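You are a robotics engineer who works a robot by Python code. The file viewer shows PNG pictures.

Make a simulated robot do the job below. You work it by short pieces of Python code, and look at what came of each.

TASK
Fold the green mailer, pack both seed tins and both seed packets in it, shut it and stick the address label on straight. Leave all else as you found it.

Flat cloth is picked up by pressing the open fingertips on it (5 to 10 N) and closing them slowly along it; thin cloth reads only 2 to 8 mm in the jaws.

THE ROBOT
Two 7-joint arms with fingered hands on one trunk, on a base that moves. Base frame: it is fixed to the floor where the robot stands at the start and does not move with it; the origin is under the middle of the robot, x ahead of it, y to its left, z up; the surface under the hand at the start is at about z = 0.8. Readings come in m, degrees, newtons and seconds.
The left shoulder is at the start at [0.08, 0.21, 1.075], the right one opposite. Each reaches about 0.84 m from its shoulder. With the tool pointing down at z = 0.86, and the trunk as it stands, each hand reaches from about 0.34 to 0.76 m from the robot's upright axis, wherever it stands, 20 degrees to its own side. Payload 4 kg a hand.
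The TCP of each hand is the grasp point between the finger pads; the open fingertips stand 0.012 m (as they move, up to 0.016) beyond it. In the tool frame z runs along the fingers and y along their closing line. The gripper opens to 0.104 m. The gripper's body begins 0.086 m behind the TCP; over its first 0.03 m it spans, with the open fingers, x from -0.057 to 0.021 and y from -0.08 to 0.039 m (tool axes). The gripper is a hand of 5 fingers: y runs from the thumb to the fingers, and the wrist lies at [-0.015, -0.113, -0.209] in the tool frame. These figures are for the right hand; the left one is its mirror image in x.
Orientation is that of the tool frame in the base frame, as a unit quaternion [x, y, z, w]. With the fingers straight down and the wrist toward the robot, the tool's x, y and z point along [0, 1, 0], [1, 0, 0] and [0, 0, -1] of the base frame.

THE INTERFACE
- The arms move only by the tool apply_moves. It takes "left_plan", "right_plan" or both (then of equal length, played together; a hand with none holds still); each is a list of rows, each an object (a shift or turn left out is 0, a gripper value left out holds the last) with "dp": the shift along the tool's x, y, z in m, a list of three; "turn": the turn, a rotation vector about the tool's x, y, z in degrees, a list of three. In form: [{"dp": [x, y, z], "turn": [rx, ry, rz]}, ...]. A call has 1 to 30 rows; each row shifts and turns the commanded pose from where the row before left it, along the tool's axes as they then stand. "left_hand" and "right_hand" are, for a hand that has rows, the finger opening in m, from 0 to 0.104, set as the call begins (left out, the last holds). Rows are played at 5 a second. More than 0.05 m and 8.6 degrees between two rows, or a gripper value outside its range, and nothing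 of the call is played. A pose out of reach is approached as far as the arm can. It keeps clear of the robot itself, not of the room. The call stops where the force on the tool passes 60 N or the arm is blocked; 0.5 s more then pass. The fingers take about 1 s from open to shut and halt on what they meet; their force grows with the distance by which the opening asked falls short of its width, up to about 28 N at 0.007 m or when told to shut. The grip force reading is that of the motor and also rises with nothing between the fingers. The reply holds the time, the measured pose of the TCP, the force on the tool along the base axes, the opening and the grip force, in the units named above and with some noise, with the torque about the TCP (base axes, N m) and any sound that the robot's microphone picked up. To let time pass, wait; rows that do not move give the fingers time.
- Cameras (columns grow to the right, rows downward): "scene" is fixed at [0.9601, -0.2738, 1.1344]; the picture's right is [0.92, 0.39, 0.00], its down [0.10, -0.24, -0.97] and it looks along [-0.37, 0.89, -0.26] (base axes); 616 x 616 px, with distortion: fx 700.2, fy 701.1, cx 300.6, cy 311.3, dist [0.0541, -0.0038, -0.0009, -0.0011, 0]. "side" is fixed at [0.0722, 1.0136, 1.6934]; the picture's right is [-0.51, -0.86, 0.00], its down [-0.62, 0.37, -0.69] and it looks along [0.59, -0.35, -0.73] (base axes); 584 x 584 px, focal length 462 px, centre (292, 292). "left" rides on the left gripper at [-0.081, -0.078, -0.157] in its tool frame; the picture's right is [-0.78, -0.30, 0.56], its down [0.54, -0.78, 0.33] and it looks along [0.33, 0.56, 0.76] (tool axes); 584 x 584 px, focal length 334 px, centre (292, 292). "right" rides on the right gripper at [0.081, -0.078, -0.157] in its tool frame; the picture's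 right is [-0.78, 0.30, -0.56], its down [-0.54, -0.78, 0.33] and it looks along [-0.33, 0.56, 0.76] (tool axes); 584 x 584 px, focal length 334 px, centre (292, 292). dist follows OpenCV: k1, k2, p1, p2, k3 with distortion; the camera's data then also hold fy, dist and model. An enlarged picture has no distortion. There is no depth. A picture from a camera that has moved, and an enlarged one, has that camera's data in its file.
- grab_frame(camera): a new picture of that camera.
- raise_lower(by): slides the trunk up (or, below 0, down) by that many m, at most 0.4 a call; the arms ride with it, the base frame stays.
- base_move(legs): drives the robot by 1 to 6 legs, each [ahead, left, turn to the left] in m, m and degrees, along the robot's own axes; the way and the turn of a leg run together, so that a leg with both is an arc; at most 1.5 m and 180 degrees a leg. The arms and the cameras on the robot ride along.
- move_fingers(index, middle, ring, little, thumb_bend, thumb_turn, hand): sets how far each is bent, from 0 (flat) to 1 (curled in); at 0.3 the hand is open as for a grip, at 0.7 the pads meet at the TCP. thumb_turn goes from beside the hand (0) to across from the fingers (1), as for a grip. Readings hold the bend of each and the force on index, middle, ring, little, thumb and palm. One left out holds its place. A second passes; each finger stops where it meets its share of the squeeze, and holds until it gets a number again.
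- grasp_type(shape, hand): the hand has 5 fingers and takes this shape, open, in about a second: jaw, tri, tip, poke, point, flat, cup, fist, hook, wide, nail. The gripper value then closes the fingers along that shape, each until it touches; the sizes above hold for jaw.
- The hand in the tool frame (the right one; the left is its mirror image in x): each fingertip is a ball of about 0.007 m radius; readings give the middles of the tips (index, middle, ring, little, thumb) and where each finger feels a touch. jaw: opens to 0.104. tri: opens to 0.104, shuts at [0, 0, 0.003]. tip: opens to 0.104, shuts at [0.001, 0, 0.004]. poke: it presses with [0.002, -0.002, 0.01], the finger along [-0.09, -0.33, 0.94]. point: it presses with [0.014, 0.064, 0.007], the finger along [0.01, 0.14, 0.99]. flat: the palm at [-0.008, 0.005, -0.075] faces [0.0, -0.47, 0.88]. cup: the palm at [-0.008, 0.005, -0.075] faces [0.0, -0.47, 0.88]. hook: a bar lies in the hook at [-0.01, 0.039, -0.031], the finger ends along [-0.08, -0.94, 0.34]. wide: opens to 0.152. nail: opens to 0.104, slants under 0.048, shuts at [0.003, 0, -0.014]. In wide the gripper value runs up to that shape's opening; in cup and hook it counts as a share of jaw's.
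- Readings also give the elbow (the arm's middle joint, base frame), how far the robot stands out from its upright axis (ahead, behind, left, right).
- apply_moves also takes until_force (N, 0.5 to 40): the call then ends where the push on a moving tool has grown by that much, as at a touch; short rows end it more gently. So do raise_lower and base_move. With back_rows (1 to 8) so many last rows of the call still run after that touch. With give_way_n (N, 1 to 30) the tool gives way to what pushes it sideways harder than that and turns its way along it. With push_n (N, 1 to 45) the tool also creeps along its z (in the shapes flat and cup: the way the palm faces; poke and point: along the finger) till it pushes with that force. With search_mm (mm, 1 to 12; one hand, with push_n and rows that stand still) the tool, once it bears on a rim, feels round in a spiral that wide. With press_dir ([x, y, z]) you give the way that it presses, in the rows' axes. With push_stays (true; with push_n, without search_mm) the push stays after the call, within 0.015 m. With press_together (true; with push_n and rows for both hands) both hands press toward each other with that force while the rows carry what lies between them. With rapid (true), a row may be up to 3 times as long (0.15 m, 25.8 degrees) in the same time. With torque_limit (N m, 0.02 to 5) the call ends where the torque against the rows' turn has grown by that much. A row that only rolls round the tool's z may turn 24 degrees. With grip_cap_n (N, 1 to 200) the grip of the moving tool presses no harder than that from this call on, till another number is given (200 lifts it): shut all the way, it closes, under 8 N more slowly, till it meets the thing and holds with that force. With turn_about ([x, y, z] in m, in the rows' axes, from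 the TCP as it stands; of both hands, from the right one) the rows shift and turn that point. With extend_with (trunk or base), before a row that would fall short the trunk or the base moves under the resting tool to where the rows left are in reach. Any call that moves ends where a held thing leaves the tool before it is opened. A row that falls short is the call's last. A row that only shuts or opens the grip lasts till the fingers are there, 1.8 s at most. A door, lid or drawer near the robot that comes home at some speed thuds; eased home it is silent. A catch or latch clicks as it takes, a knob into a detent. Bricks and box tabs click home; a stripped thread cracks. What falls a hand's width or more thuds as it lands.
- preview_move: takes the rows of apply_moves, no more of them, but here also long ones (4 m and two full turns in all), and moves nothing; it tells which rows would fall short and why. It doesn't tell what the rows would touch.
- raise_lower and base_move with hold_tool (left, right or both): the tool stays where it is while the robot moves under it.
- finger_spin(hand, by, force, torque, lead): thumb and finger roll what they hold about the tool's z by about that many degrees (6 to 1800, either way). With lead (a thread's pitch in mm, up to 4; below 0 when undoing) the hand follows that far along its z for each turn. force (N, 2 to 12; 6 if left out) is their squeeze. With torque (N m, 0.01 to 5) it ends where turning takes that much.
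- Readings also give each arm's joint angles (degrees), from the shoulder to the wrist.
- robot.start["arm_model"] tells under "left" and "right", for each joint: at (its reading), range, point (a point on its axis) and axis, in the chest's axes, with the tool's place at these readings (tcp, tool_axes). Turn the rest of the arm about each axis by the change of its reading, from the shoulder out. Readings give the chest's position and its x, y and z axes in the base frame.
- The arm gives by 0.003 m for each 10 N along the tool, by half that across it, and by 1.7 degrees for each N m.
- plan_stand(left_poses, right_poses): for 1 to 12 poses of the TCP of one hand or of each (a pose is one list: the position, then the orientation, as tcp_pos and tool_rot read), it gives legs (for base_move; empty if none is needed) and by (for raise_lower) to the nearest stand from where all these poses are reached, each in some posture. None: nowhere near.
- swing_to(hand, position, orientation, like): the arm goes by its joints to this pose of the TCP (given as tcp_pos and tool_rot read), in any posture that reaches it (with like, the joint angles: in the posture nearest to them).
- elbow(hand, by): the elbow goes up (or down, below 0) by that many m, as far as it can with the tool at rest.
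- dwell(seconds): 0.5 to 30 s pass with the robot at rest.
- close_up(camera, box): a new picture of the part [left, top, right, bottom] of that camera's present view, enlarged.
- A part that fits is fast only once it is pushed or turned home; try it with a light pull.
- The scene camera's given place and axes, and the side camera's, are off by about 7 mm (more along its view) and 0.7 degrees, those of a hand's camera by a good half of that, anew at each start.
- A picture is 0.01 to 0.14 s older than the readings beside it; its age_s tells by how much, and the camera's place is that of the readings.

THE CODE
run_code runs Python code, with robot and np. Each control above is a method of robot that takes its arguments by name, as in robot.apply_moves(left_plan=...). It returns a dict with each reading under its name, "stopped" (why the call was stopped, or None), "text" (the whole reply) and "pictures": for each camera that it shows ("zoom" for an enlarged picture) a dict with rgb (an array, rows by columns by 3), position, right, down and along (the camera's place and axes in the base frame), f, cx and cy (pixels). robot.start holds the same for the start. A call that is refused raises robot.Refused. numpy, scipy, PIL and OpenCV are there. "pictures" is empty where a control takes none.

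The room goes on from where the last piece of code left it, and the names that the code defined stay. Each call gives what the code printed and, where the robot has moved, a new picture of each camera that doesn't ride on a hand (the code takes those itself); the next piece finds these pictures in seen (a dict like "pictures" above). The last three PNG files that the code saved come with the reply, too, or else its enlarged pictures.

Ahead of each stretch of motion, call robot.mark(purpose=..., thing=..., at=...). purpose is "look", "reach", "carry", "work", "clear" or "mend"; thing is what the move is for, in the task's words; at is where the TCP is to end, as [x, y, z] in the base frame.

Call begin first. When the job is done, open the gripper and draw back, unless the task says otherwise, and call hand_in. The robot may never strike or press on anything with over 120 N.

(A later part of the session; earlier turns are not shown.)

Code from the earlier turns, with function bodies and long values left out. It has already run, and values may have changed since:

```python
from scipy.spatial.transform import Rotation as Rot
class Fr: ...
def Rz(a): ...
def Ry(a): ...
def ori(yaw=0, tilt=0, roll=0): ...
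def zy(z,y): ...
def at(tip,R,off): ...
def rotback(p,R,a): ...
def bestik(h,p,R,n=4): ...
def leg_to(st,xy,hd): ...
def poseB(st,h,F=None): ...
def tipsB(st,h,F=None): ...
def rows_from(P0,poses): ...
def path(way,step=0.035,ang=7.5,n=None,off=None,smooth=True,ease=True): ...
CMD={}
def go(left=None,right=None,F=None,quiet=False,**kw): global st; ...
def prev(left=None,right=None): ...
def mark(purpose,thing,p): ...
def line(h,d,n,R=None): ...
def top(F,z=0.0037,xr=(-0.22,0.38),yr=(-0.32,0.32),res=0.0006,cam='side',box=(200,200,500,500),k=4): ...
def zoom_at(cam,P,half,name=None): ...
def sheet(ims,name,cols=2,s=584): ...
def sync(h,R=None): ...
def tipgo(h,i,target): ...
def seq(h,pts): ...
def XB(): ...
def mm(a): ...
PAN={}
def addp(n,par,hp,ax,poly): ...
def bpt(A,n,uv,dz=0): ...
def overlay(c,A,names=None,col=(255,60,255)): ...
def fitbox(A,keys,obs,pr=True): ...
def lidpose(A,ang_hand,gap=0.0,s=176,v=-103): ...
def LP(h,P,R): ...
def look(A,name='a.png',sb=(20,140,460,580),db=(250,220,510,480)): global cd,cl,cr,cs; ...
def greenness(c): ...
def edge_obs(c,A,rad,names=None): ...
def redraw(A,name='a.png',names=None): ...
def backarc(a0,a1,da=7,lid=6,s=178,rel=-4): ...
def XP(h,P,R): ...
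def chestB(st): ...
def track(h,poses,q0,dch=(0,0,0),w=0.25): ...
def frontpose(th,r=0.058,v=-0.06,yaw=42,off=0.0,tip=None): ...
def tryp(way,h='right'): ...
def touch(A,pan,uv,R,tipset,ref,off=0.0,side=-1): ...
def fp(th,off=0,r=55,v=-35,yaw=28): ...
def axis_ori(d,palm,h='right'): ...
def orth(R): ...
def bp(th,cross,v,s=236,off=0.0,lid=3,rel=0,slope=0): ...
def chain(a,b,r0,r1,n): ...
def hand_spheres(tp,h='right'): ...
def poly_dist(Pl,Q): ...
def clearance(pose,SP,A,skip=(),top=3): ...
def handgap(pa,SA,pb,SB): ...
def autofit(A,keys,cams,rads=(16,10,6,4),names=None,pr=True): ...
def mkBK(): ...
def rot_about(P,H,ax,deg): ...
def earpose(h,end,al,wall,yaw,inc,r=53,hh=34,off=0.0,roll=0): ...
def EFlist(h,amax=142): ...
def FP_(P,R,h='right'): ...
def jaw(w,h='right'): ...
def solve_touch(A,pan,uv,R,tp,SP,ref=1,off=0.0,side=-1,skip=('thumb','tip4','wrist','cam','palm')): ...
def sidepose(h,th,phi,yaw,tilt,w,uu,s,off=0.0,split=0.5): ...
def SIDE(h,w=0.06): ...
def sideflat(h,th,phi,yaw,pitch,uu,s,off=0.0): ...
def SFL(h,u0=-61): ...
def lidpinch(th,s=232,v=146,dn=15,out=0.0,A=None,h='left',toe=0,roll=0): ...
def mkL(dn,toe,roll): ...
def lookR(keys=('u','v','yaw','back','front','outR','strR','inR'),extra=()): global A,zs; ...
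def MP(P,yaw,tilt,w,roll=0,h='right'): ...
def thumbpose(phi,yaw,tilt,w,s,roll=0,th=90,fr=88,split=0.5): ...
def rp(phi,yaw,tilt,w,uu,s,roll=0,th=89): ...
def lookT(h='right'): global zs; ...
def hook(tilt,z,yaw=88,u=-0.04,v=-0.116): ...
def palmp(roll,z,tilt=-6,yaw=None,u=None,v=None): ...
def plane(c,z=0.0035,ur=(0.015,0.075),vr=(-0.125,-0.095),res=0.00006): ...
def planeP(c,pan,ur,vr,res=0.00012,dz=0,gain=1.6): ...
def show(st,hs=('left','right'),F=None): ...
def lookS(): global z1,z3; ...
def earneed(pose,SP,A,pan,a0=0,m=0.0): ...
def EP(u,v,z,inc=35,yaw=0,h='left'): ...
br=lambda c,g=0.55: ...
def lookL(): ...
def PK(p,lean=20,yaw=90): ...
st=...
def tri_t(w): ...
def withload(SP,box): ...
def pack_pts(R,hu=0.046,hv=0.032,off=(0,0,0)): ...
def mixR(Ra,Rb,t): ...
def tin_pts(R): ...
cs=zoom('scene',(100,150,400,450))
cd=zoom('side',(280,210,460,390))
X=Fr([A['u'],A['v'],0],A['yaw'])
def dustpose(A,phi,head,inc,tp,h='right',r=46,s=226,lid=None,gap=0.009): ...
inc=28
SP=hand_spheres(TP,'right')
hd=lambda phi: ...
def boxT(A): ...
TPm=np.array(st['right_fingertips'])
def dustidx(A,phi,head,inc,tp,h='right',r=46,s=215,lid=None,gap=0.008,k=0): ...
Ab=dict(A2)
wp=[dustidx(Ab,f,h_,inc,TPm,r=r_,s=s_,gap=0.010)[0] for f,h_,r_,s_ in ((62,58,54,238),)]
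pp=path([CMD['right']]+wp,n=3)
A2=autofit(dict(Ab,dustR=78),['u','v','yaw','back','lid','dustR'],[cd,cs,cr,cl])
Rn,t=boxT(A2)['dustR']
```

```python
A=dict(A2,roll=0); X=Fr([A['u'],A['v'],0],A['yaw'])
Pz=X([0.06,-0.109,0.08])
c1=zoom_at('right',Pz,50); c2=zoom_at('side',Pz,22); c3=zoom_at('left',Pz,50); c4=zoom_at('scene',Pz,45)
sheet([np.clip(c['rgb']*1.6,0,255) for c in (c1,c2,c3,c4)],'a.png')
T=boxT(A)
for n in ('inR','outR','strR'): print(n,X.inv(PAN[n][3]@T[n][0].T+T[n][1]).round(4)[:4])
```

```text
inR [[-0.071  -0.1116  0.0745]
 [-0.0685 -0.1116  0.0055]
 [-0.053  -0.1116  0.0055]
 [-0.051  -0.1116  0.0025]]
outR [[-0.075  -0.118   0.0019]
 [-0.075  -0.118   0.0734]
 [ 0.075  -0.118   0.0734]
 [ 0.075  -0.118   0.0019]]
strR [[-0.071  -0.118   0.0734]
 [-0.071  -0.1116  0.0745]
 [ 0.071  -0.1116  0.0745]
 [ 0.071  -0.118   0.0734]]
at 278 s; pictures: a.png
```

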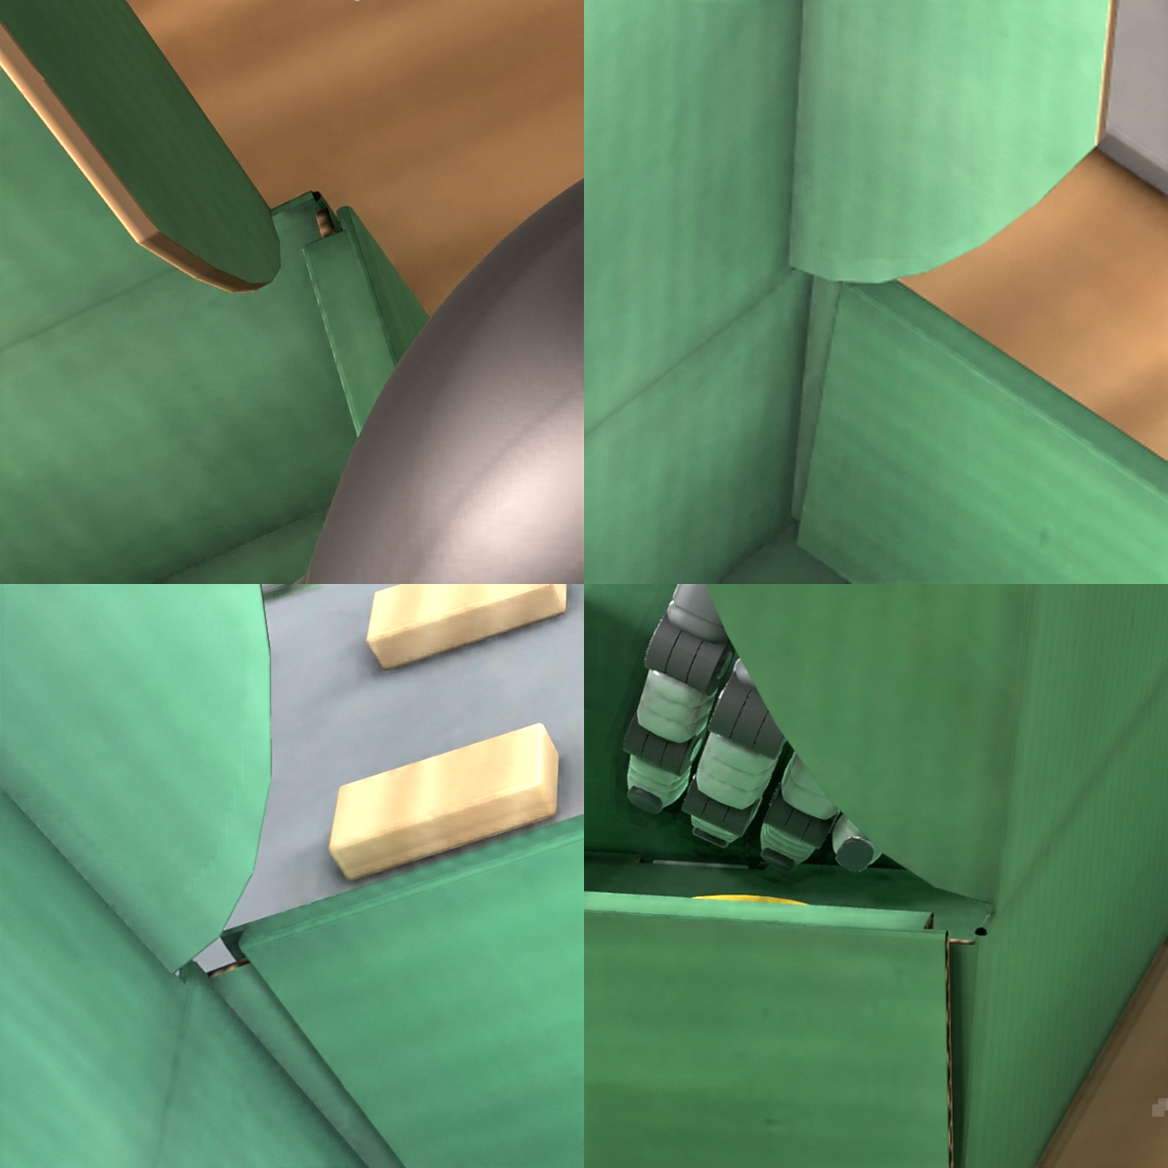

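```python
A['tuck']=-1; print(A)
JR=jaw(0.08,'right'); SRj=hand_spheres(JR,'right')
JL=jaw(0.08,'left'); TL=TPm*[-1,1,1]; SLt=hand_spheres(TL,'left'); SLj=hand_spheres(JL,'left')
def thumbpose(A,th,tau,r,tilt,v=0.03,tp=JR,back=None,gap=0.009,yaw=0):
    A2=dict(A,tuck=tau)
    if back is not None: A2['back']=back
    A2['lid']=th+90-A2['back']
    P=bpt(A2,'tuck',(289.5+r,v*1000),-gap); R=X.R@ori(yaw,tilt,0)
    return (P-R@tp[4],R),A2
Pp=(bpt(A,'tuck',(289.5+44,30)),X.R@ori(0,18,0)); print('pinch',X.inv(Pp[0]).round(3),clearance(Pp,hand_spheres(jaw(0.003),'right'),A,skip=('tip0','tip1','tip2','tip4')))
q=track('right',[Pp]*4,st['right_joint angles'])[-1]; print(q[0].round(0),q[1],q[3].round(2)); qr=q[0]
ql=st['left_joint angles']
for phi,l_ in ((-14,1),(0,1),(30,4),(60,5),(90,3),(120,1),(145,0),(170,-1)):
    P,A2=dustidx(A,phi,hd(phi),28,TL,h='left',r=48,s=218,lid=l_)
    r=track('left',[P]*3,ql)[-1]; ql=r[0]
    print(phi,X.inv(P[0]).round(3),clearance(P,SLt,A2,skip=('tip0','tip1'),top=3),handgap(P,SLt,Pp,SRj),ql.round(0),round(r[1],3))
for th,tau,r_,tl in ((-5,0,48,22),(3,20,50,22),(3,50,48,22),(3,80,45,22),(3,102,42,22),(30,104,40,22),(50,105,38,22),(65,105,36,22),(74,100,32,20)):
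    P,A2=thumbpose(dict(A,dustL=95),th,tau,r_,tl,back=86)
    r=track('right',[P]*3,qr)[-1]; qr=r[0]
    print(th,tau,X.inv(P[0]).round(3),clearance(P,SRj,A2,skip=('tip4',),top=3),qr.round(0),round(r[1],3))
```

```text
{'u': -0.040722397485640896, 'v': -0.05193244779728087, 'yaw': 1.281569134865695, 'tip': -0.5249991441374319, 'back': 82.98249739034509, 'lid': 1.0977868835997608, 'dustR': 86.07432968515305, 'front': 86.3511744500287, 'earFL': 90, 'earFR': 90, 'earBR': 90, 'outR': 90, 'strR': 80, 'inR': 100, 'dustL': 0, 'earBL': 90, 'outL': 90, 'strL': 80, 'inL': 100, 'tuck': -1, 'roll': 0}
pinch [0.103 0.03  0.26 ] ['tip3-tuck -3', 'thumb-lid 38', 'dist0-dustL 85']
[  8.  85. -68.  75.  31. -82.  58.] 1.0078460165487145e-16 [-0.21 -0.3   0.32]
-14 [0.061 0.156 0.137] ['dist0-dustL -5', 'dist0-lid 47', 'tip4-strL 61'] cam/cam 134 [  51.   93. -122.   82.   35.   18.  128.] 0.0
0 [0.05  0.159 0.138] ['dist0-dustL -1', 'dist0-lid 48', 'tip4-strL 64'] cam/cam 136 [  53.   94. -122.   84.   37.   17.  126.] 0.0
30 [0.021 0.153 0.14 ] ['dist0-dustL 2', 'dist0-lid 47', 'tip4-strL 61'] cam/cam 132 [  59.   91. -118.   95.   52.    7.  107.] 0.0
60 [-0.001  0.132  0.141] ['dist0-dustL 4', 'dist0-lid 46', 'tip4-strL 56'] cam/cam 121 [ 70.  51. -91. 106.  51. -32.  74.] 0.0
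90 [-0.007  0.102  0.143] ['dist0-dustL 6', 'dist0-lid 43', 'dist3-strL 51'] cam/cam 108 [ 60.  22. -71. 113.  27. -50.  69.] 0.0
120 [0.    0.071 0.144] ['dist0-dustL 6', 'dist0-lid 40', 'prox3-strL 45'] tip0/tip4 97 [ 36.  15. -56. 113.   3. -53.  83.] 0.0
145 [0.015 0.049 0.143] ['dist0-dustL 6', 'dist0-lid 29', 'prox3-strL 46'] cam/wrist 84 [ 17.  16. -44. 109. -12. -56.  95.] 0.0
170 [0.036 0.035 0.141] ['dist0-dustL 4', 'dist0-lid 12', 'palm-strL 47'] cam/wrist 69 [  2.  19. -32. 104. -19. -58. 101.] 0.0
-5 0 [0.147 0.03  0.284] ['thumb-tuck -8', 'thumb-lid 48', 'thumb-dustL 91'] [  3.  84. -61.  66.  25. -76.  52.] 0.0
3 20 [0.103 0.03  0.287] ['thumb-tuck -1', 'thumb-lid 52', 'thumb-dustL 93'] [  7.  84. -63.  77.  26. -84.  56.] 0.0
3 50 [0.081 0.03  0.273] ['thumb-tuck 4', 'thumb-lid 49', 'thumb-dustL 89'] [  9.  84. -68.  83.  27. -85.  61.] 0.0
3 80 [0.071 0.03  0.252] ['thumb-tuck 8', 'thumb-lid 44', 'thumb-dustL 78'] [ 11.  83. -71.  87.  26. -85.  65.] 0.0
3 102 [0.071 0.03  0.235] ['thumb-tuck 9', 'thumb-lid 38', 'thumb-dustL 70'] [ 11.  81. -73.  87.  24. -84.  66.] 0.0
30 104 [0.014 0.03  0.197] ['thumb-tuck 9', 'thumb-lid 32', 'thumb-dustL 70'] [ 14.  78. -80.  99.  21. -89.  76.] 0.0
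50 105 [-0.013  0.03   0.155] ['thumb-tuck 7', 'thumb-lid 26', 'thumb-front 65'] [ 15.  70. -84. 104.  13. -91.  78.] 0.0
65 105 [-0.024  0.03   0.12 ] ['thumb-tuck 5', 'thumb-lid 19', 'thumb-front 28'] [ 15.  55. -80. 104.  -0. -90.  71.] 0.0
74 100 [-0.029  0.03   0.1  ] ['thumb-tuck 4', 'thumb-front 10', 'tip1-lid 13'] [ 12.  42. -69. 104.  -9. -88.  60.] 0.0
at 278 s; pictures: none, as the robot has not moved
```

```python
p0,R0=CMD['right']; R1=Pp[1]; H=Pp[0]+X.R@np.array([0.002,0,0.048])
way=[(p0,R0),(X([0.010,-0.128,0.215]),mixR(R0,R1,0.25)),(X([0.030,-0.09,0.29]),mixR(R0,R1,0.62)),(X([0.075,-0.01,0.318]),mixR(R0,R1,0.92)),(H,R1)]
pp=path(way,step=0.035,ang=8)
print([clearance(p,SP,A,top=1)[0] for p in pp])
if prev(right=pp):
    mark('reach','tuck flap of the mailer',Pp[0])
    go(right=pp)
    st=robot.grasp_type(shape='jaw',hand='right'); show(st)
look(None,'a.png',sb=(100,100,420,420),db=(280,190,460,370))
A=autofit(A,['u','v','yaw','back','lid','dustR','tuck'],[cd,cs,cr,cl]); redraw(A); X=Fr([A['u'],A['v'],0],A['yaw'])
```

```text
['tip0-dustR 24', 'tip0-dustR 26', 'tip0-dustR 37', 'tip0-tuck 40', 'tip0-tuck 32', 'tip1-tuck 30', 'tip1-tuck 27', 'tip1-tuck 35', 'tip1-tuck 43', 'tip4-tuck 47', 'tip4-tuck 37']
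every row is in reach
t 280.6 stopped None
  right p [ 0.0629 -0.02    0.3092] z [ 0.31  0.   -0.95] y [0.95 0.02 0.31] F [-0.7 -0.6 -0.4] w 0.0802 ff [0.1, 0.1, 0.0, 0.0, 0.0, 0.0] 
     q [9.4, 96.3, -72.2, 73.6, 42.6, -81.2, 59.6] elb [-0.213 -0.309  0.373]
t 281.5 stopped None
  left p [-0.0845  0.0683  0.0257] z [-0.42 -0.04 -0.91] y [ 0.07 -1.    0.01] F [-1.  -0.5 14.5] w 0.0163 ff [3.8, 0.5, 1.6, 1.6, 6.8, 10.2] 
     q [24.8, 80.2, -105.8, 48.0, -41.4, 77.8, 113.5] elb [-0.245  0.324  0.303]
  right p [ 0.0629 -0.0201  0.3089] z [ 0.31  0.01 -0.95] y [0.95 0.02 0.31] F [ 0.   1.7 -0.7] w 0.099 ff [0.1, 0.0, 0.0, 0.0, 0.0, 0.1] 
     q [9.5, 96.3, -72.2, 73.7, 42.5, -81.1, 59.7] elb [-0.212 -0.309  0.374]
fit u=-0.0408(0.2) v=-0.0525(0.3) yaw=1.3(0.1) back=84.5(0.5) lid=-1.8(0.8) dustR=87.0(0.8) tuck=1.4(0.6) n 294 med 0.52
at 282 s; pictures: scene, side, a.png
```

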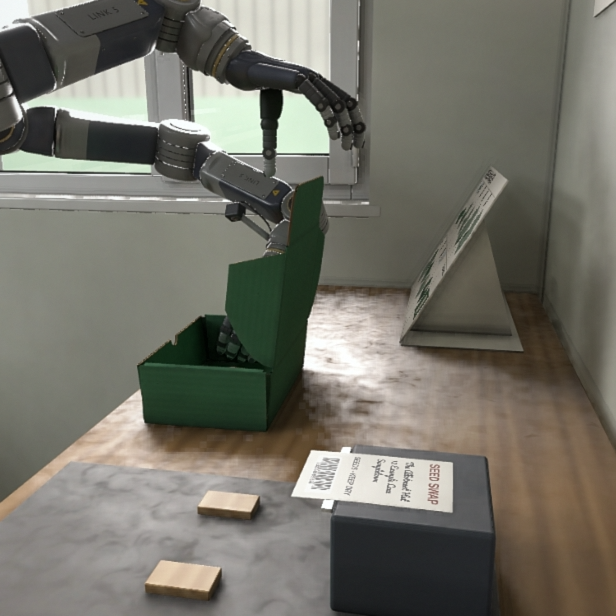

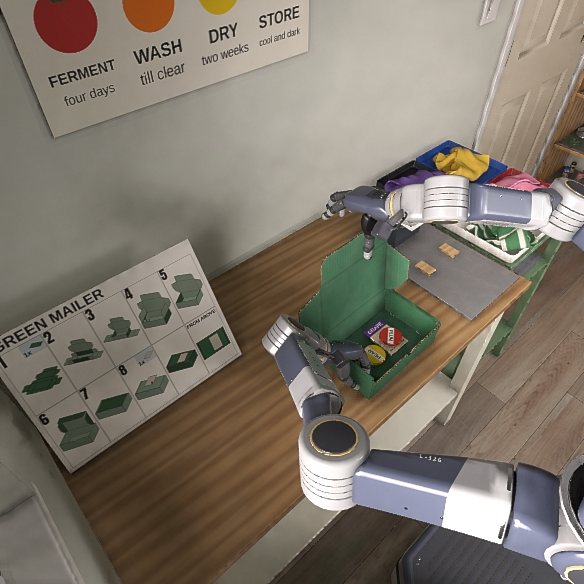

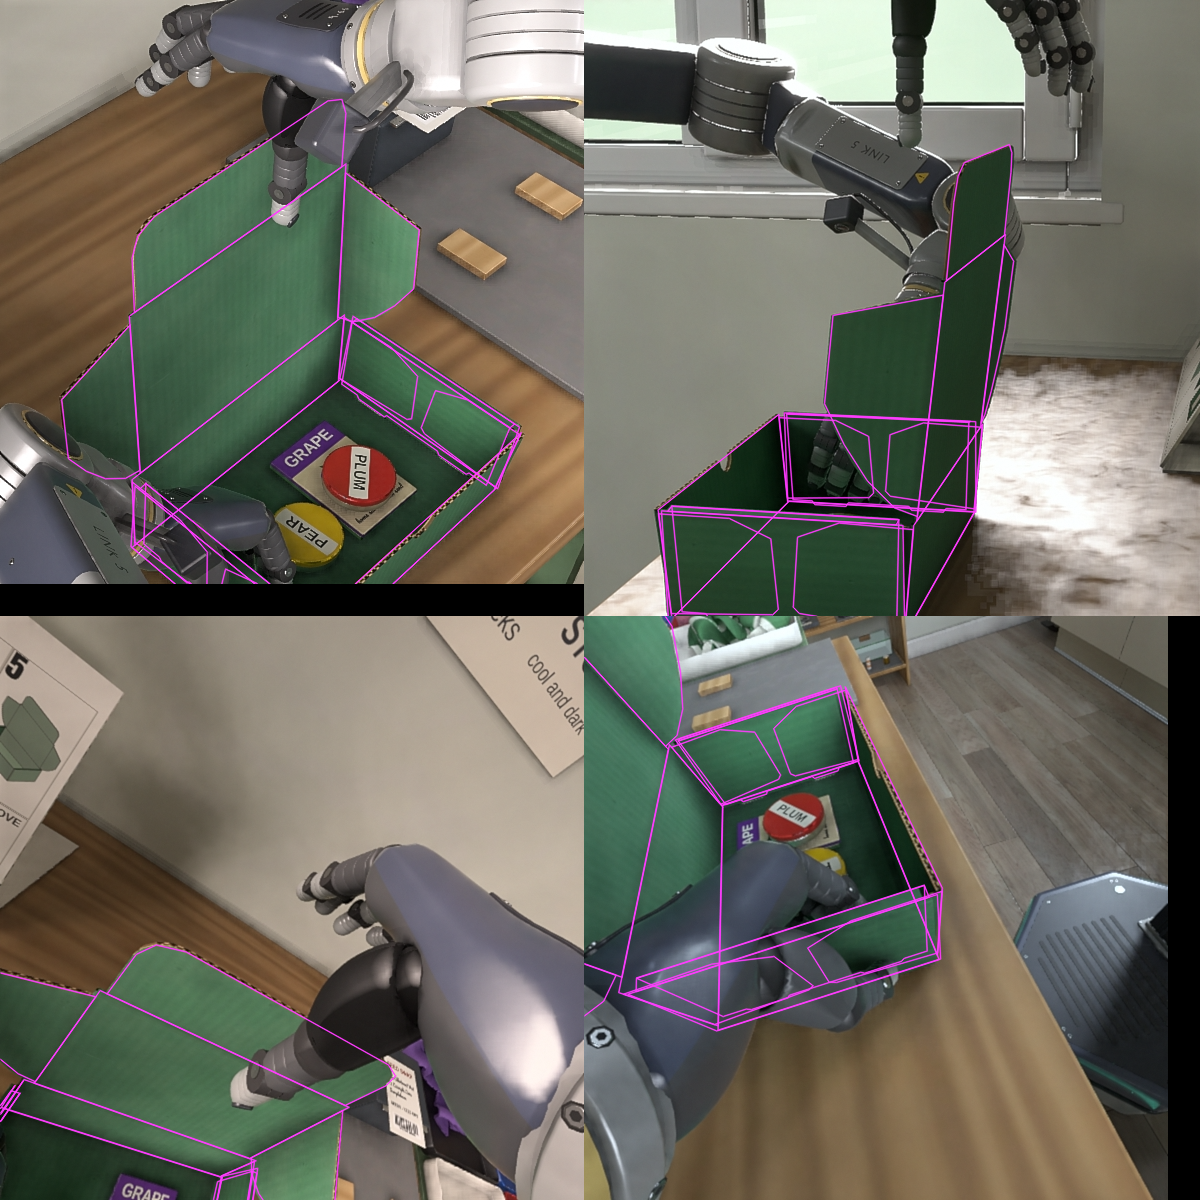

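```python
Pp=(bpt(A,'tuck',(289.5+42,30))+X.R@np.array([-0.002,0,0]),X.R@ori(0,15,0))
go(right=path([CMD['right'],Pp],n=4),right_hand=0.028)
go(right=[CMD['right']],right_hand=0.0,grip_cap_n=14)
print(st['right_touch'])
if st['right_finger forces'][4]>4:
    mark('work','tuck flap of the mailer',Pp[0]+[0,0,-0.003])
    go(right=line('right',X.R@np.array([-0.0003,0,-0.003]),2)); show(st,['left'])
look(None,'a.png',sb=(100,100,420,420),db=(280,190,460,370))
A=autofit(A,['u','v','yaw','back','lid','dustR','tuck'],[cd,cs,cr,cl]); redraw(A); X=Fr([A['u'],A['v'],0],A['yaw'])
```

```text
t 282.8 stopped None
  right p [ 0.0566 -0.0202  0.2597] z [ 0.26  0.01 -0.97] y [0.96 0.03 0.26] F [-0.1 -1.  -0.2] w 0.0342 ff [0.0, 0.0, 0.1, 0.0, 0.0, 0.1] 
     q [10.0, 90.6, -74.3, 75.4, 40.4, -80.0, 61.4] elb [-0.212 -0.312  0.355]
t 284.8 stopped None
  right p [ 0.0566 -0.0199  0.2599] z [ 0.26  0.   -0.97] y [0.97 0.03 0.26] F [-0.9 -0.2  1.2] w 0.0009 ff [4.9, 2.3, 2.7, 1.5, 11.9, 0.0] 
     q [10.0, 90.6, -74.3, 75.3, 40.5, -79.9, 61.1] elb [-0.21  -0.309  0.353]
  >> ['left_mean force: [-0.83, -0.99, 14.4]', 'right_mean force: [-0.07, -0.02, 0.12]']
[[0.006, -0.0009, 0.0018], [-0.0117, -0.0003, 0.0026], [-0.0271, -0.0008, -0.0012], [-0.0417, 0.0044, -0.0125], [-0.0001, -0.0048, 0.0041]]
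t 285.6 stopped None
  right p [ 0.0567 -0.0205  0.2599] z [ 0.26  0.01 -0.96] y [0.96 0.03 0.26] F [0.  0.1 5.2] w 0.0012 ff [4.9, 3.0, 2.7, 2.6, 13.5, 0.0] 
     q [10.1, 90.4, -74.3, 75.6, 40.3, -79.8, 61.2] elb [-0.209 -0.31   0.353]
t 285.6 stopped None
  left p [-0.0845  0.0683  0.0257] z [-0.42 -0.04 -0.91] y [ 0.07 -1.    0.01] F [-0.6 -0.4 13.7] w 0.0163 ff [3.8, 0.6, 1.6, 1.7, 6.7, 9.9] 
     q [24.5, 79.6, -106.0, 47.2, -41.5, 77.7, 113.0] elb [-0.247  0.323  0.307]
fit u=-0.0408(0.2) v=-0.0524(0.3) yaw=1.3(0.1) back=84.6(0.5) lid=-0.3(0.8) dustR=87.2(0.8) tuck=3.9(0.7) n 289 med 0.58
at 286 s; pictures: scene, side, a.png
```

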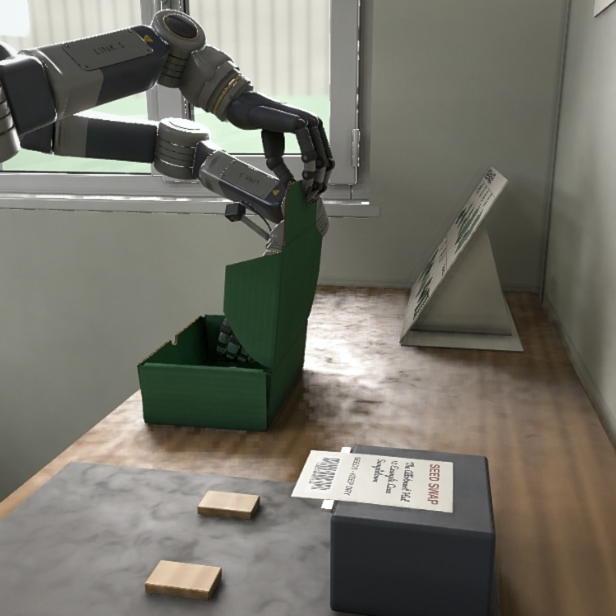

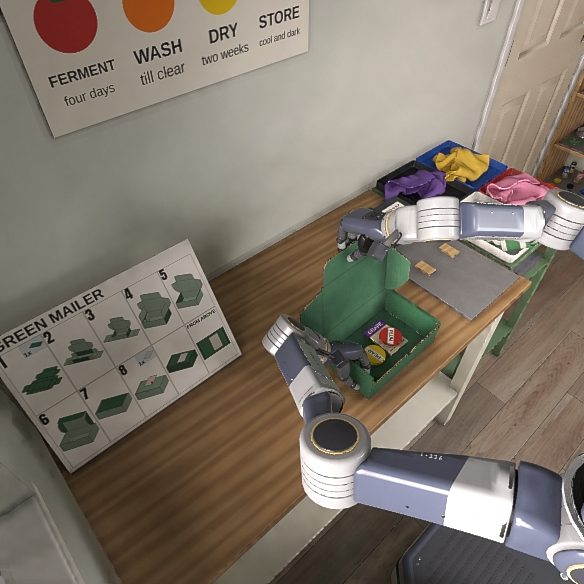

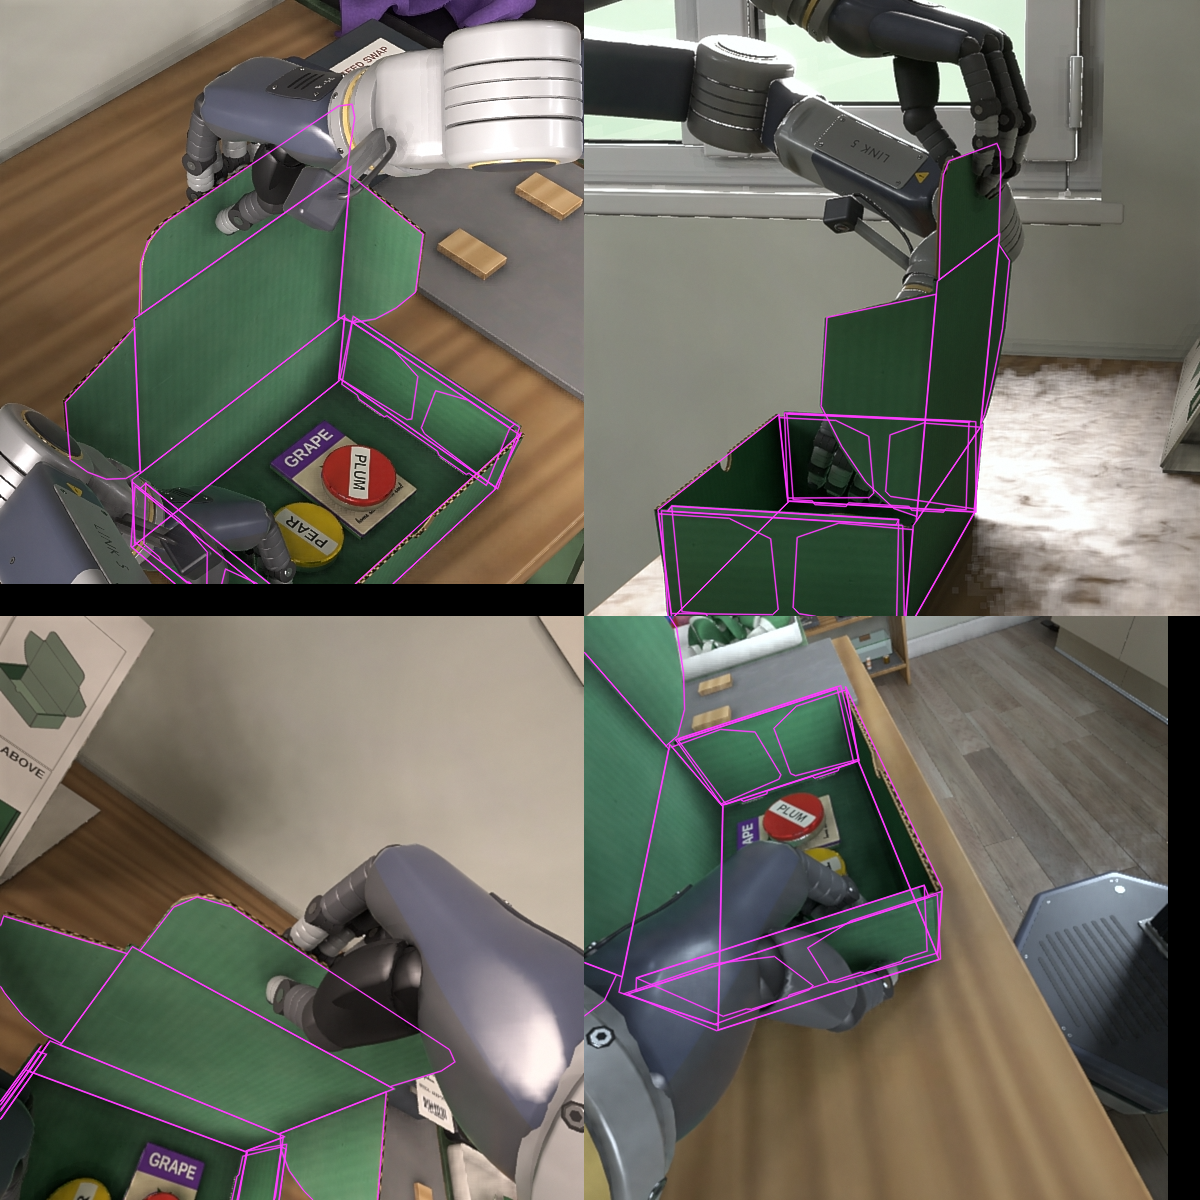

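```python
TLw=jaw(0.08,'left'); SLw=hand_spheres(TLw,'left'); incL=16
pR=poseB(st,'right'); SRc=hand_spheres(np.array(st['right_fingertips']),'right')
P0,_=dustidx(A,-17,86,incL,TLw,h='left',r=46,s=238); R1=P0[1]
p0,R0=CMD['left']; pm=poseB(st,'left')[0]; print(p0,pm, np.degrees(Rot.from_matrix(R0.T@R1).magnitude()))
def PKL(p,lean,yaw=-90): return (np.array(p,float),Rz(yaw+90)@Ry(-lean)@ori(-90))
Rm=PKL(p0,-4,-80)[1]
way=[(p0,R0),(np.array([pm[0]+0.004,pm[1]+0.002,0.055]),PKL(p0,-16,-85)[1]),(np.array([pm[0]+0.014,pm[1]+0.008,0.102]),Rm),(X([-0.015,0.175,0.13]),mixR(Rm,R1,0.42)),(X([0.025,0.212,0.15]),mixR(Rm,R1,0.85)),(P0[0]+[0.002,0.033,0],R1),P0]
lp=path(way,step=0.035,ang=8.2)
for p in lp: print(X.inv(p[0]).round(3),clearance(p,SLw,A,top=3),handgap(p,SLw,pR,SRc))
fold=[dustidx(A,f,hd(f),incL,TLw,h='left',r=46,s=238,gap=0.009)[0] for f in (0,30,60,90,120,145,170)]
print(tryp(lp+fold,'left'))
for x in track('left',lp+fold,st['left_joint angles'],w=0.0): print(x[0].round(0),round(x[1],3),x[3].round(2))
```

```text
[-0.0866  0.0708  0.0188] [-0.0845  0.0683  0.0257] 100.33428758388148
[-0.041  0.124  0.034] ['prox3-strL 0', 'prox3-inL 0', 'palm-outL 4'] wrist/tip4 150
[-0.036  0.124  0.061] ['dist3-inL 22', 'dist3-strL 23', 'tip3-earBL 26'] wrist/cam 122
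[-0.029  0.127  0.093] ['tip2-inL 23', 'tip2-strL 24', 'tip2-outL 30'] wrist/cam 96
[-0.025  0.132  0.106] ['tip2-strL 29', 'tip2-inL 29', 'tip2-outL 34'] wrist/cam 100
[-0.023  0.139  0.113] ['tip2-strL 31', 'tip2-inL 32', 'tip2-outL 35'] prox2/tip4 116
[-0.021  0.147  0.118] ['prox3-dustL 31', 'tip2-strL 34', 'tip2-inL 36'] prox2/tip4 118
[-0.02   0.156  0.122] ['prox3-dustL 26', 'prox2-lid 39', 'tip2-strL 39'] prox1/tip4 124
[-0.018  0.164  0.125] ['prox3-dustL 21', 'prox2-lid 45', 'tip2-strL 45'] prox1/tip4 131
[-0.016  0.172  0.129] ['prox3-dustL 22', 'tip2-strL 53', 'tip2-outL 54'] prox1/tip4 140
[-0.013  0.18   0.132] ['prox2-dustL 19', 'tip1-strL 62', 'tip1-outL 62'] prox0/tip4 148
[-0.008  0.188  0.136] ['dist2-dustL 25', 'tip1-lid 70', 'tip1-strL 71'] prox0/tip4 157
[-0.003  0.196  0.139] ['dist2-dustL 31', 'tip0-lid 75', 'tip1-strL 80'] dist0/tip4 167
[0.004 0.204 0.142] ['dist1-dustL 33', 'tip0-lid 79', 'tip1-strL 89'] tip0/tip4 173
[0.012 0.209 0.145] ['tip1-dustL 32', 'tip0-lid 83', 'tip1-strL 98'] tip0/tip0 178
[0.021 0.212 0.149] ['tip0-dustL 30', 'tip0-lid 87', 'tip1-outL 104'] tip0/tip0 180
[0.038 0.208 0.153] ['tip0-dustL 24', 'tip0-lid 86', 'prox2-guide 98'] tip0/tip0 177
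[0.063 0.192 0.157] ['tip0-dustL 19', 'tip0-lid 76', 'prox2-guide 79'] tip0/tip0 166
[0.066 0.167 0.158] ['tip0-dustL 15', 'tip0-lid 55', 'tip0-tuck 77'] tip0/tip0 148
[0.064 0.15  0.158] ['tip0-dustL 12', 'tip0-lid 39', 'tip0-tuck 65'] tip0/tip0 134
every row is in reach
[  27.   81. -106.   52.  -43.   75.  114.] 0.0 [-0.25  0.33  0.32]
[  32.   86. -106.   63.  -45.   67.  117.] 0.0 [-0.26  0.35  0.34]
[  36.   92. -105.   72.  -47.   60.  121.] 0.0 [-0.28  0.37  0.37]
[  40.   93. -104.   75.  -47.   56.  124.] 0.0 [-0.29  0.38  0.38]
[  42.   92. -103.   74.  -44.   56.  126.] 0.0 [-0.3   0.39  0.37]
[  45.   90. -102.   74.  -41.   57.  128.] 0.0 [-0.31  0.4   0.36]
[  48.   88. -101.   73.  -38.   56.  130.] 0.0 [-0.32  0.41  0.35]
[  51.   86. -101.   73.  -36.   56.  132.] 0.0 [-0.33  0.42  0.34]
[  53.   84. -100.   73.  -33.   55.  134.] 0.0 [-0.34  0.43  0.33]
[  56.   83. -100.   73.  -31.   54.  137.] 0.0 [-0.36  0.44  0.32]
[  58.   81. -100.   73.  -29.   53.  140.] 0.0 [-0.37  0.44  0.31]
[  60.   79. -100.   73.  -26.   51.  143.] 0.0 [-0.38  0.44  0.3 ]
[  62.   78. -100.   73.  -24.   49.  146.] 0.0 [-0.39  0.45  0.3 ]
[  63.   76. -100.   73.  -22.   46.  150.] 0.0 [-0.39  0.45  0.29]
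[  64.   75. -101.   74.  -20.   43.  153.] 0.0 [-0.4   0.45  0.28]
[  64.   74. -101.   74.  -18.   38.  158.] 0.0 [-0.4   0.45  0.28]
[  60.   73. -100.   74.  -16.   31.  162.] 0.0 [-0.38  0.44  0.27]
[  59.   72. -101.   77.  -15.   25.  164.] 0.0 [-0.38  0.43  0.27]
[  58.   72. -101.   79.  -15.   22.  165.] 0.0 [-0.37  0.43  0.27]
[  60.   72. -102.   82.  -15.   21.  165.] 0.0 [-0.38  0.44  0.27]
[  65.   72. -105.   91.  -16.   12.  165.] 0.0 [-0.4   0.45  0.27]
[  67.   71. -108.  103.  -17.   -7.  165.] 0.0 [-0.41  0.45  0.26]
[  63.   67. -110.  110.  -18.  -26.  164.] 0.0 [-0.4   0.44  0.24]
[  54.   61. -107.  112.  -19.  -45.  163.] 0.0 [-0.37  0.4   0.22]
[  44.   57. -103.  109.  -20.  -57.  162.] 0.0 [-0.34  0.37  0.2 ]
[ 37.  56. -99. 104. -20. -62. 162.] 0.0 [-0.32  0.34  0.19]
at 286 s; pictures: scene, side
```

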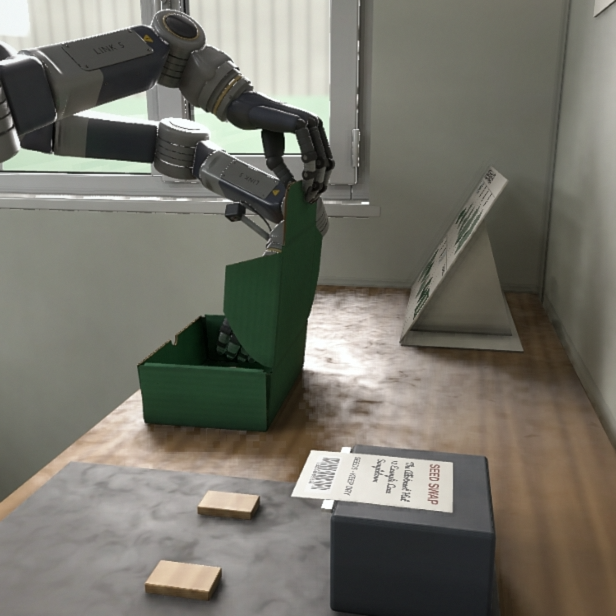

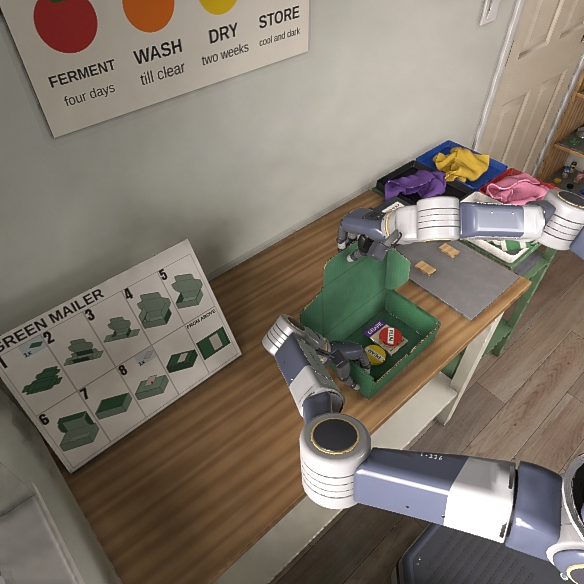

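```python
LP=[(p0+[0,0,0.003],R0),(p0+[0,0,0.006],R0)]+path([(p0+[0,0,0.006],R0)]+way[1:],step=0.035,ang=8.2)
rp=line('right',(0,0,-0.002),2); rp+=[rp[-1]]*(len(LP)-2)
mark('reach','left dust flap of the mailer',LP[-1][0])
go(left=LP,right=rp,left_hand=0.08)
pm,Rm_=poseB(st,'left'); print(pm-CMD['left'][0],np.degrees(Rot.from_matrix(CMD['left'][1].T@Rm_).magnitude())); print(st['left_fingertips'])
look(None,'a.png',sb=(100,100,420,420),db=(250,210,450,410))
A=autofit(A,['u','v','yaw','back','lid','dustR','dustL','tuck'],[cd,cs,cr,cl]); redraw(A); X=Fr([A['u'],A['v'],0],A['yaw'])
```

```text
t 291.0 stopped None
  left p [0.0179 0.0992 0.1586] z [ 0.09 -0.96 -0.27] y [1.  0.1 0. ] F [ 0.   0.  -1.2] w 0.0827 ff [0.0, 0.0, 0.0, 0.1, 0.0, 0.0] 
     q [57.7, 76.4, -105.5, 80.8, -0.8, 19.8, 154.2] elb [-0.366  0.436  0.286]
  right p [ 0.0585 -0.019   0.2586] z [ 0.27  0.01 -0.96] y [0.96 0.03 0.27] F [ 0.4 -2.   8.7] w 0.0009 ff [4.0, 3.9, 4.2, 2.9, 15.2, 0.1] 
     q [10.3, 91.3, -74.7, 75.5, 41.1, -79.5, 61.3] elb [-0.211 -0.313  0.351]
[-0.0018 -0.      0.0005] 0.303620256297407
[[-0.0059, 0.0473, 0.0038], [0.0108, 0.0465, 0.0039], [0.0279, 0.0469, -0.0004], [0.042, 0.0474, -0.0147], [-0.0003, -0.049, 0.0034]]
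fit u=-0.0410(0.2) v=-0.0519(0.2) yaw=1.3(0.1) back=85.3(0.5) lid=-1.8(0.7) dustR=88.0(1.2) dustL=-1.8(0.6) tuck=4.9(0.6) n 380 med 0.66
at 291 s; pictures: scene, side, a.png
```

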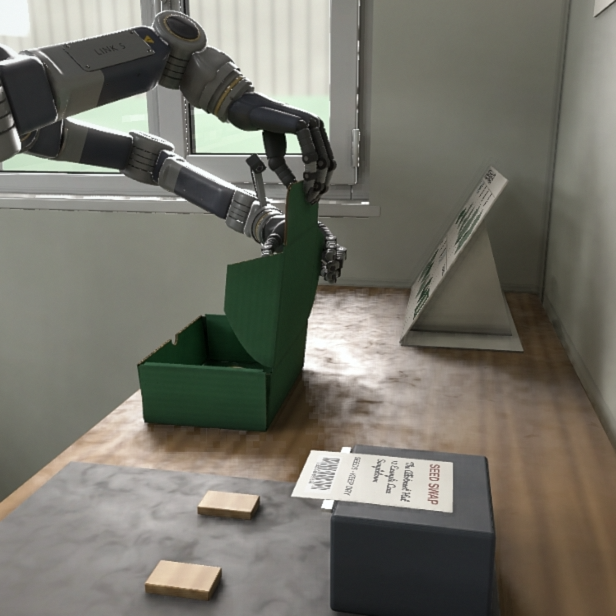

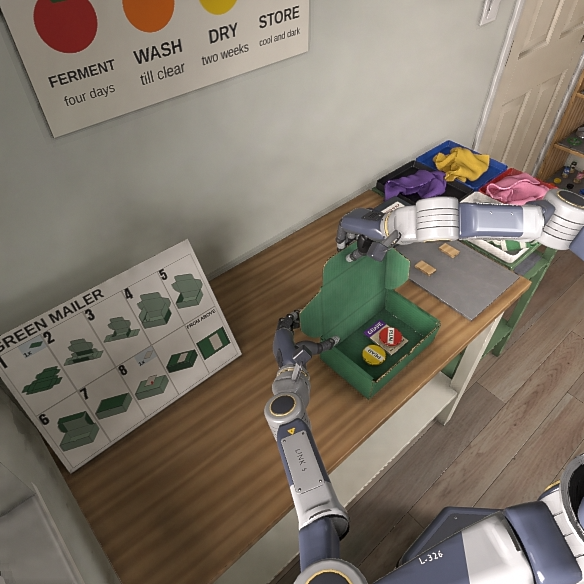

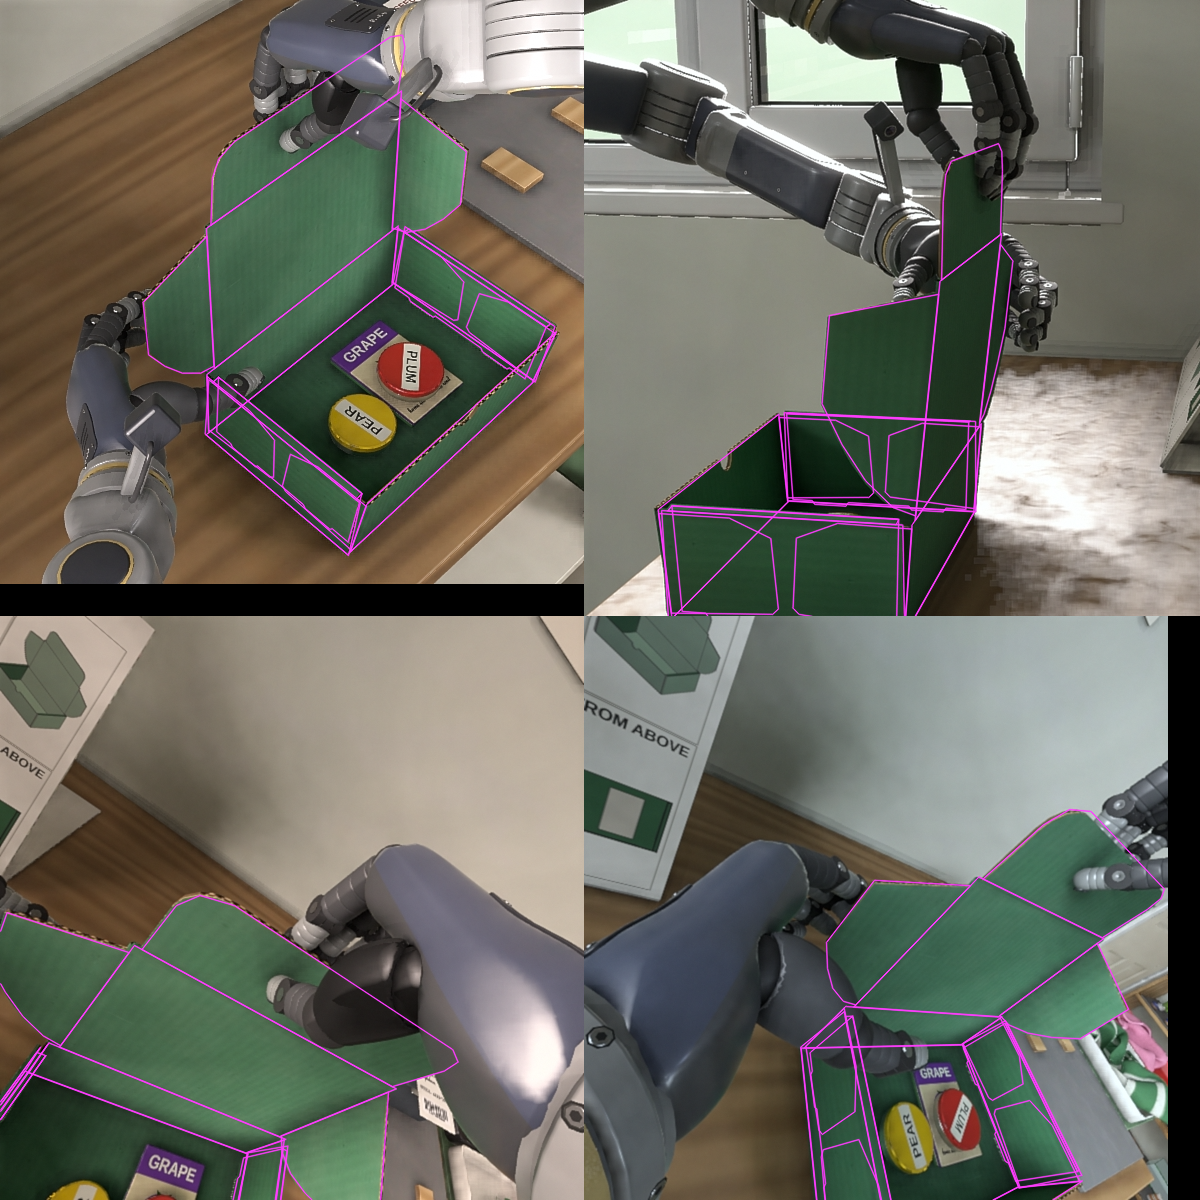

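```python
TLw=np.array(st['left_fingertips']); SLw=hand_spheres(TLw,'left')
Ab=dict(A,back=85,lid=-1.5)
def LF(f,r=48,s=238,l=-1.5,b=85,gap=0.009,h_=None): return dustidx(dict(Ab,back=b),f,h_ or hd(f),incL,TLw,h='left',r=r,s=s,lid=l,gap=gap)[0]
wp=[LF(-4),LF(12,49,238,0,86),LF(32,49,238,0.5,86.5),LF(56,49,238,0.5,86.5),LF(80,48,238,0,86),LF(104,47,238,-1,85.5),LF(125,46,238,-1.5,85,0.010)]
lp=path([CMD['left']]+wp,step=0.011)
print(len(lp),[X.inv(w[0]).round(3) for w in wp])
mark('work','left dust flap of the mailer',lp[-1][0])
go(left=lp); show(st,['right'])
look(None,'a.png',sb=(100,100,420,420),db=(250,210,450,410))
A2=autofit(dict(A,dustL=122),['u','v','yaw','back','lid','dustL','tuck'],[cd,cs,cr,cl]); redraw(A2)
Rn,t=boxT(A2)['dustL']; print(((tipsB(st,'left')-t)@Rn).round(4))
```

```text
15 [array([0.055, 0.156, 0.159]), array([0.036, 0.157, 0.161]), array([0.017, 0.152, 0.162]), array([0.001, 0.135, 0.163]), array([-0.006,  0.112,  0.164]), array([-0.003,  0.087,  0.165]), array([0.005, 0.067, 0.165])]
t 294.4 stopped None
  left p [-0.0402  0.0149  0.1665] z [ 0.55 -0.79 -0.28] y [ 0.82  0.57 -0.  ] F [-1.3  0.8  0.3] w 0.0803 ff [1.6, 0.0, 0.0, 0.1, 0.0, 0.1] 
     q [55.7, 46.3, -99.0, 113.3, -14.7, -45.6, 142.4] elb [-0.4    0.373  0.147]
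t 294.4 stopped None
  right p [ 0.0589 -0.0196  0.2583] z [ 0.26  0.   -0.96] y [0.96 0.03 0.26] F [ 0.  -1.   7.6] w 0.0019 ff [4.0, 4.6, 3.1, 3.8, 14.6, 0.0] 
     q [10.3, 91.2, -74.7, 75.4, 41.1, -79.4, 61.2] elb [-0.211 -0.313  0.351]
fit u=-0.0411(0.3) v=-0.0520(0.2) yaw=1.4(0.1) back=84.0(0.5) lid=-0.7(0.7) dustL=122.8(1.7) tuck=7.2(0.7) n 357 med 0.76
[[ 0.2387  0.1586 -0.0088]
 [ 0.2223  0.1564 -0.0119]
 [ 0.2067  0.1546 -0.0197]
 [ 0.1961  0.1533 -0.0368]
 [ 0.224   0.2525 -0.0086]]
at 294 s; pictures: scene, side, a.png
```

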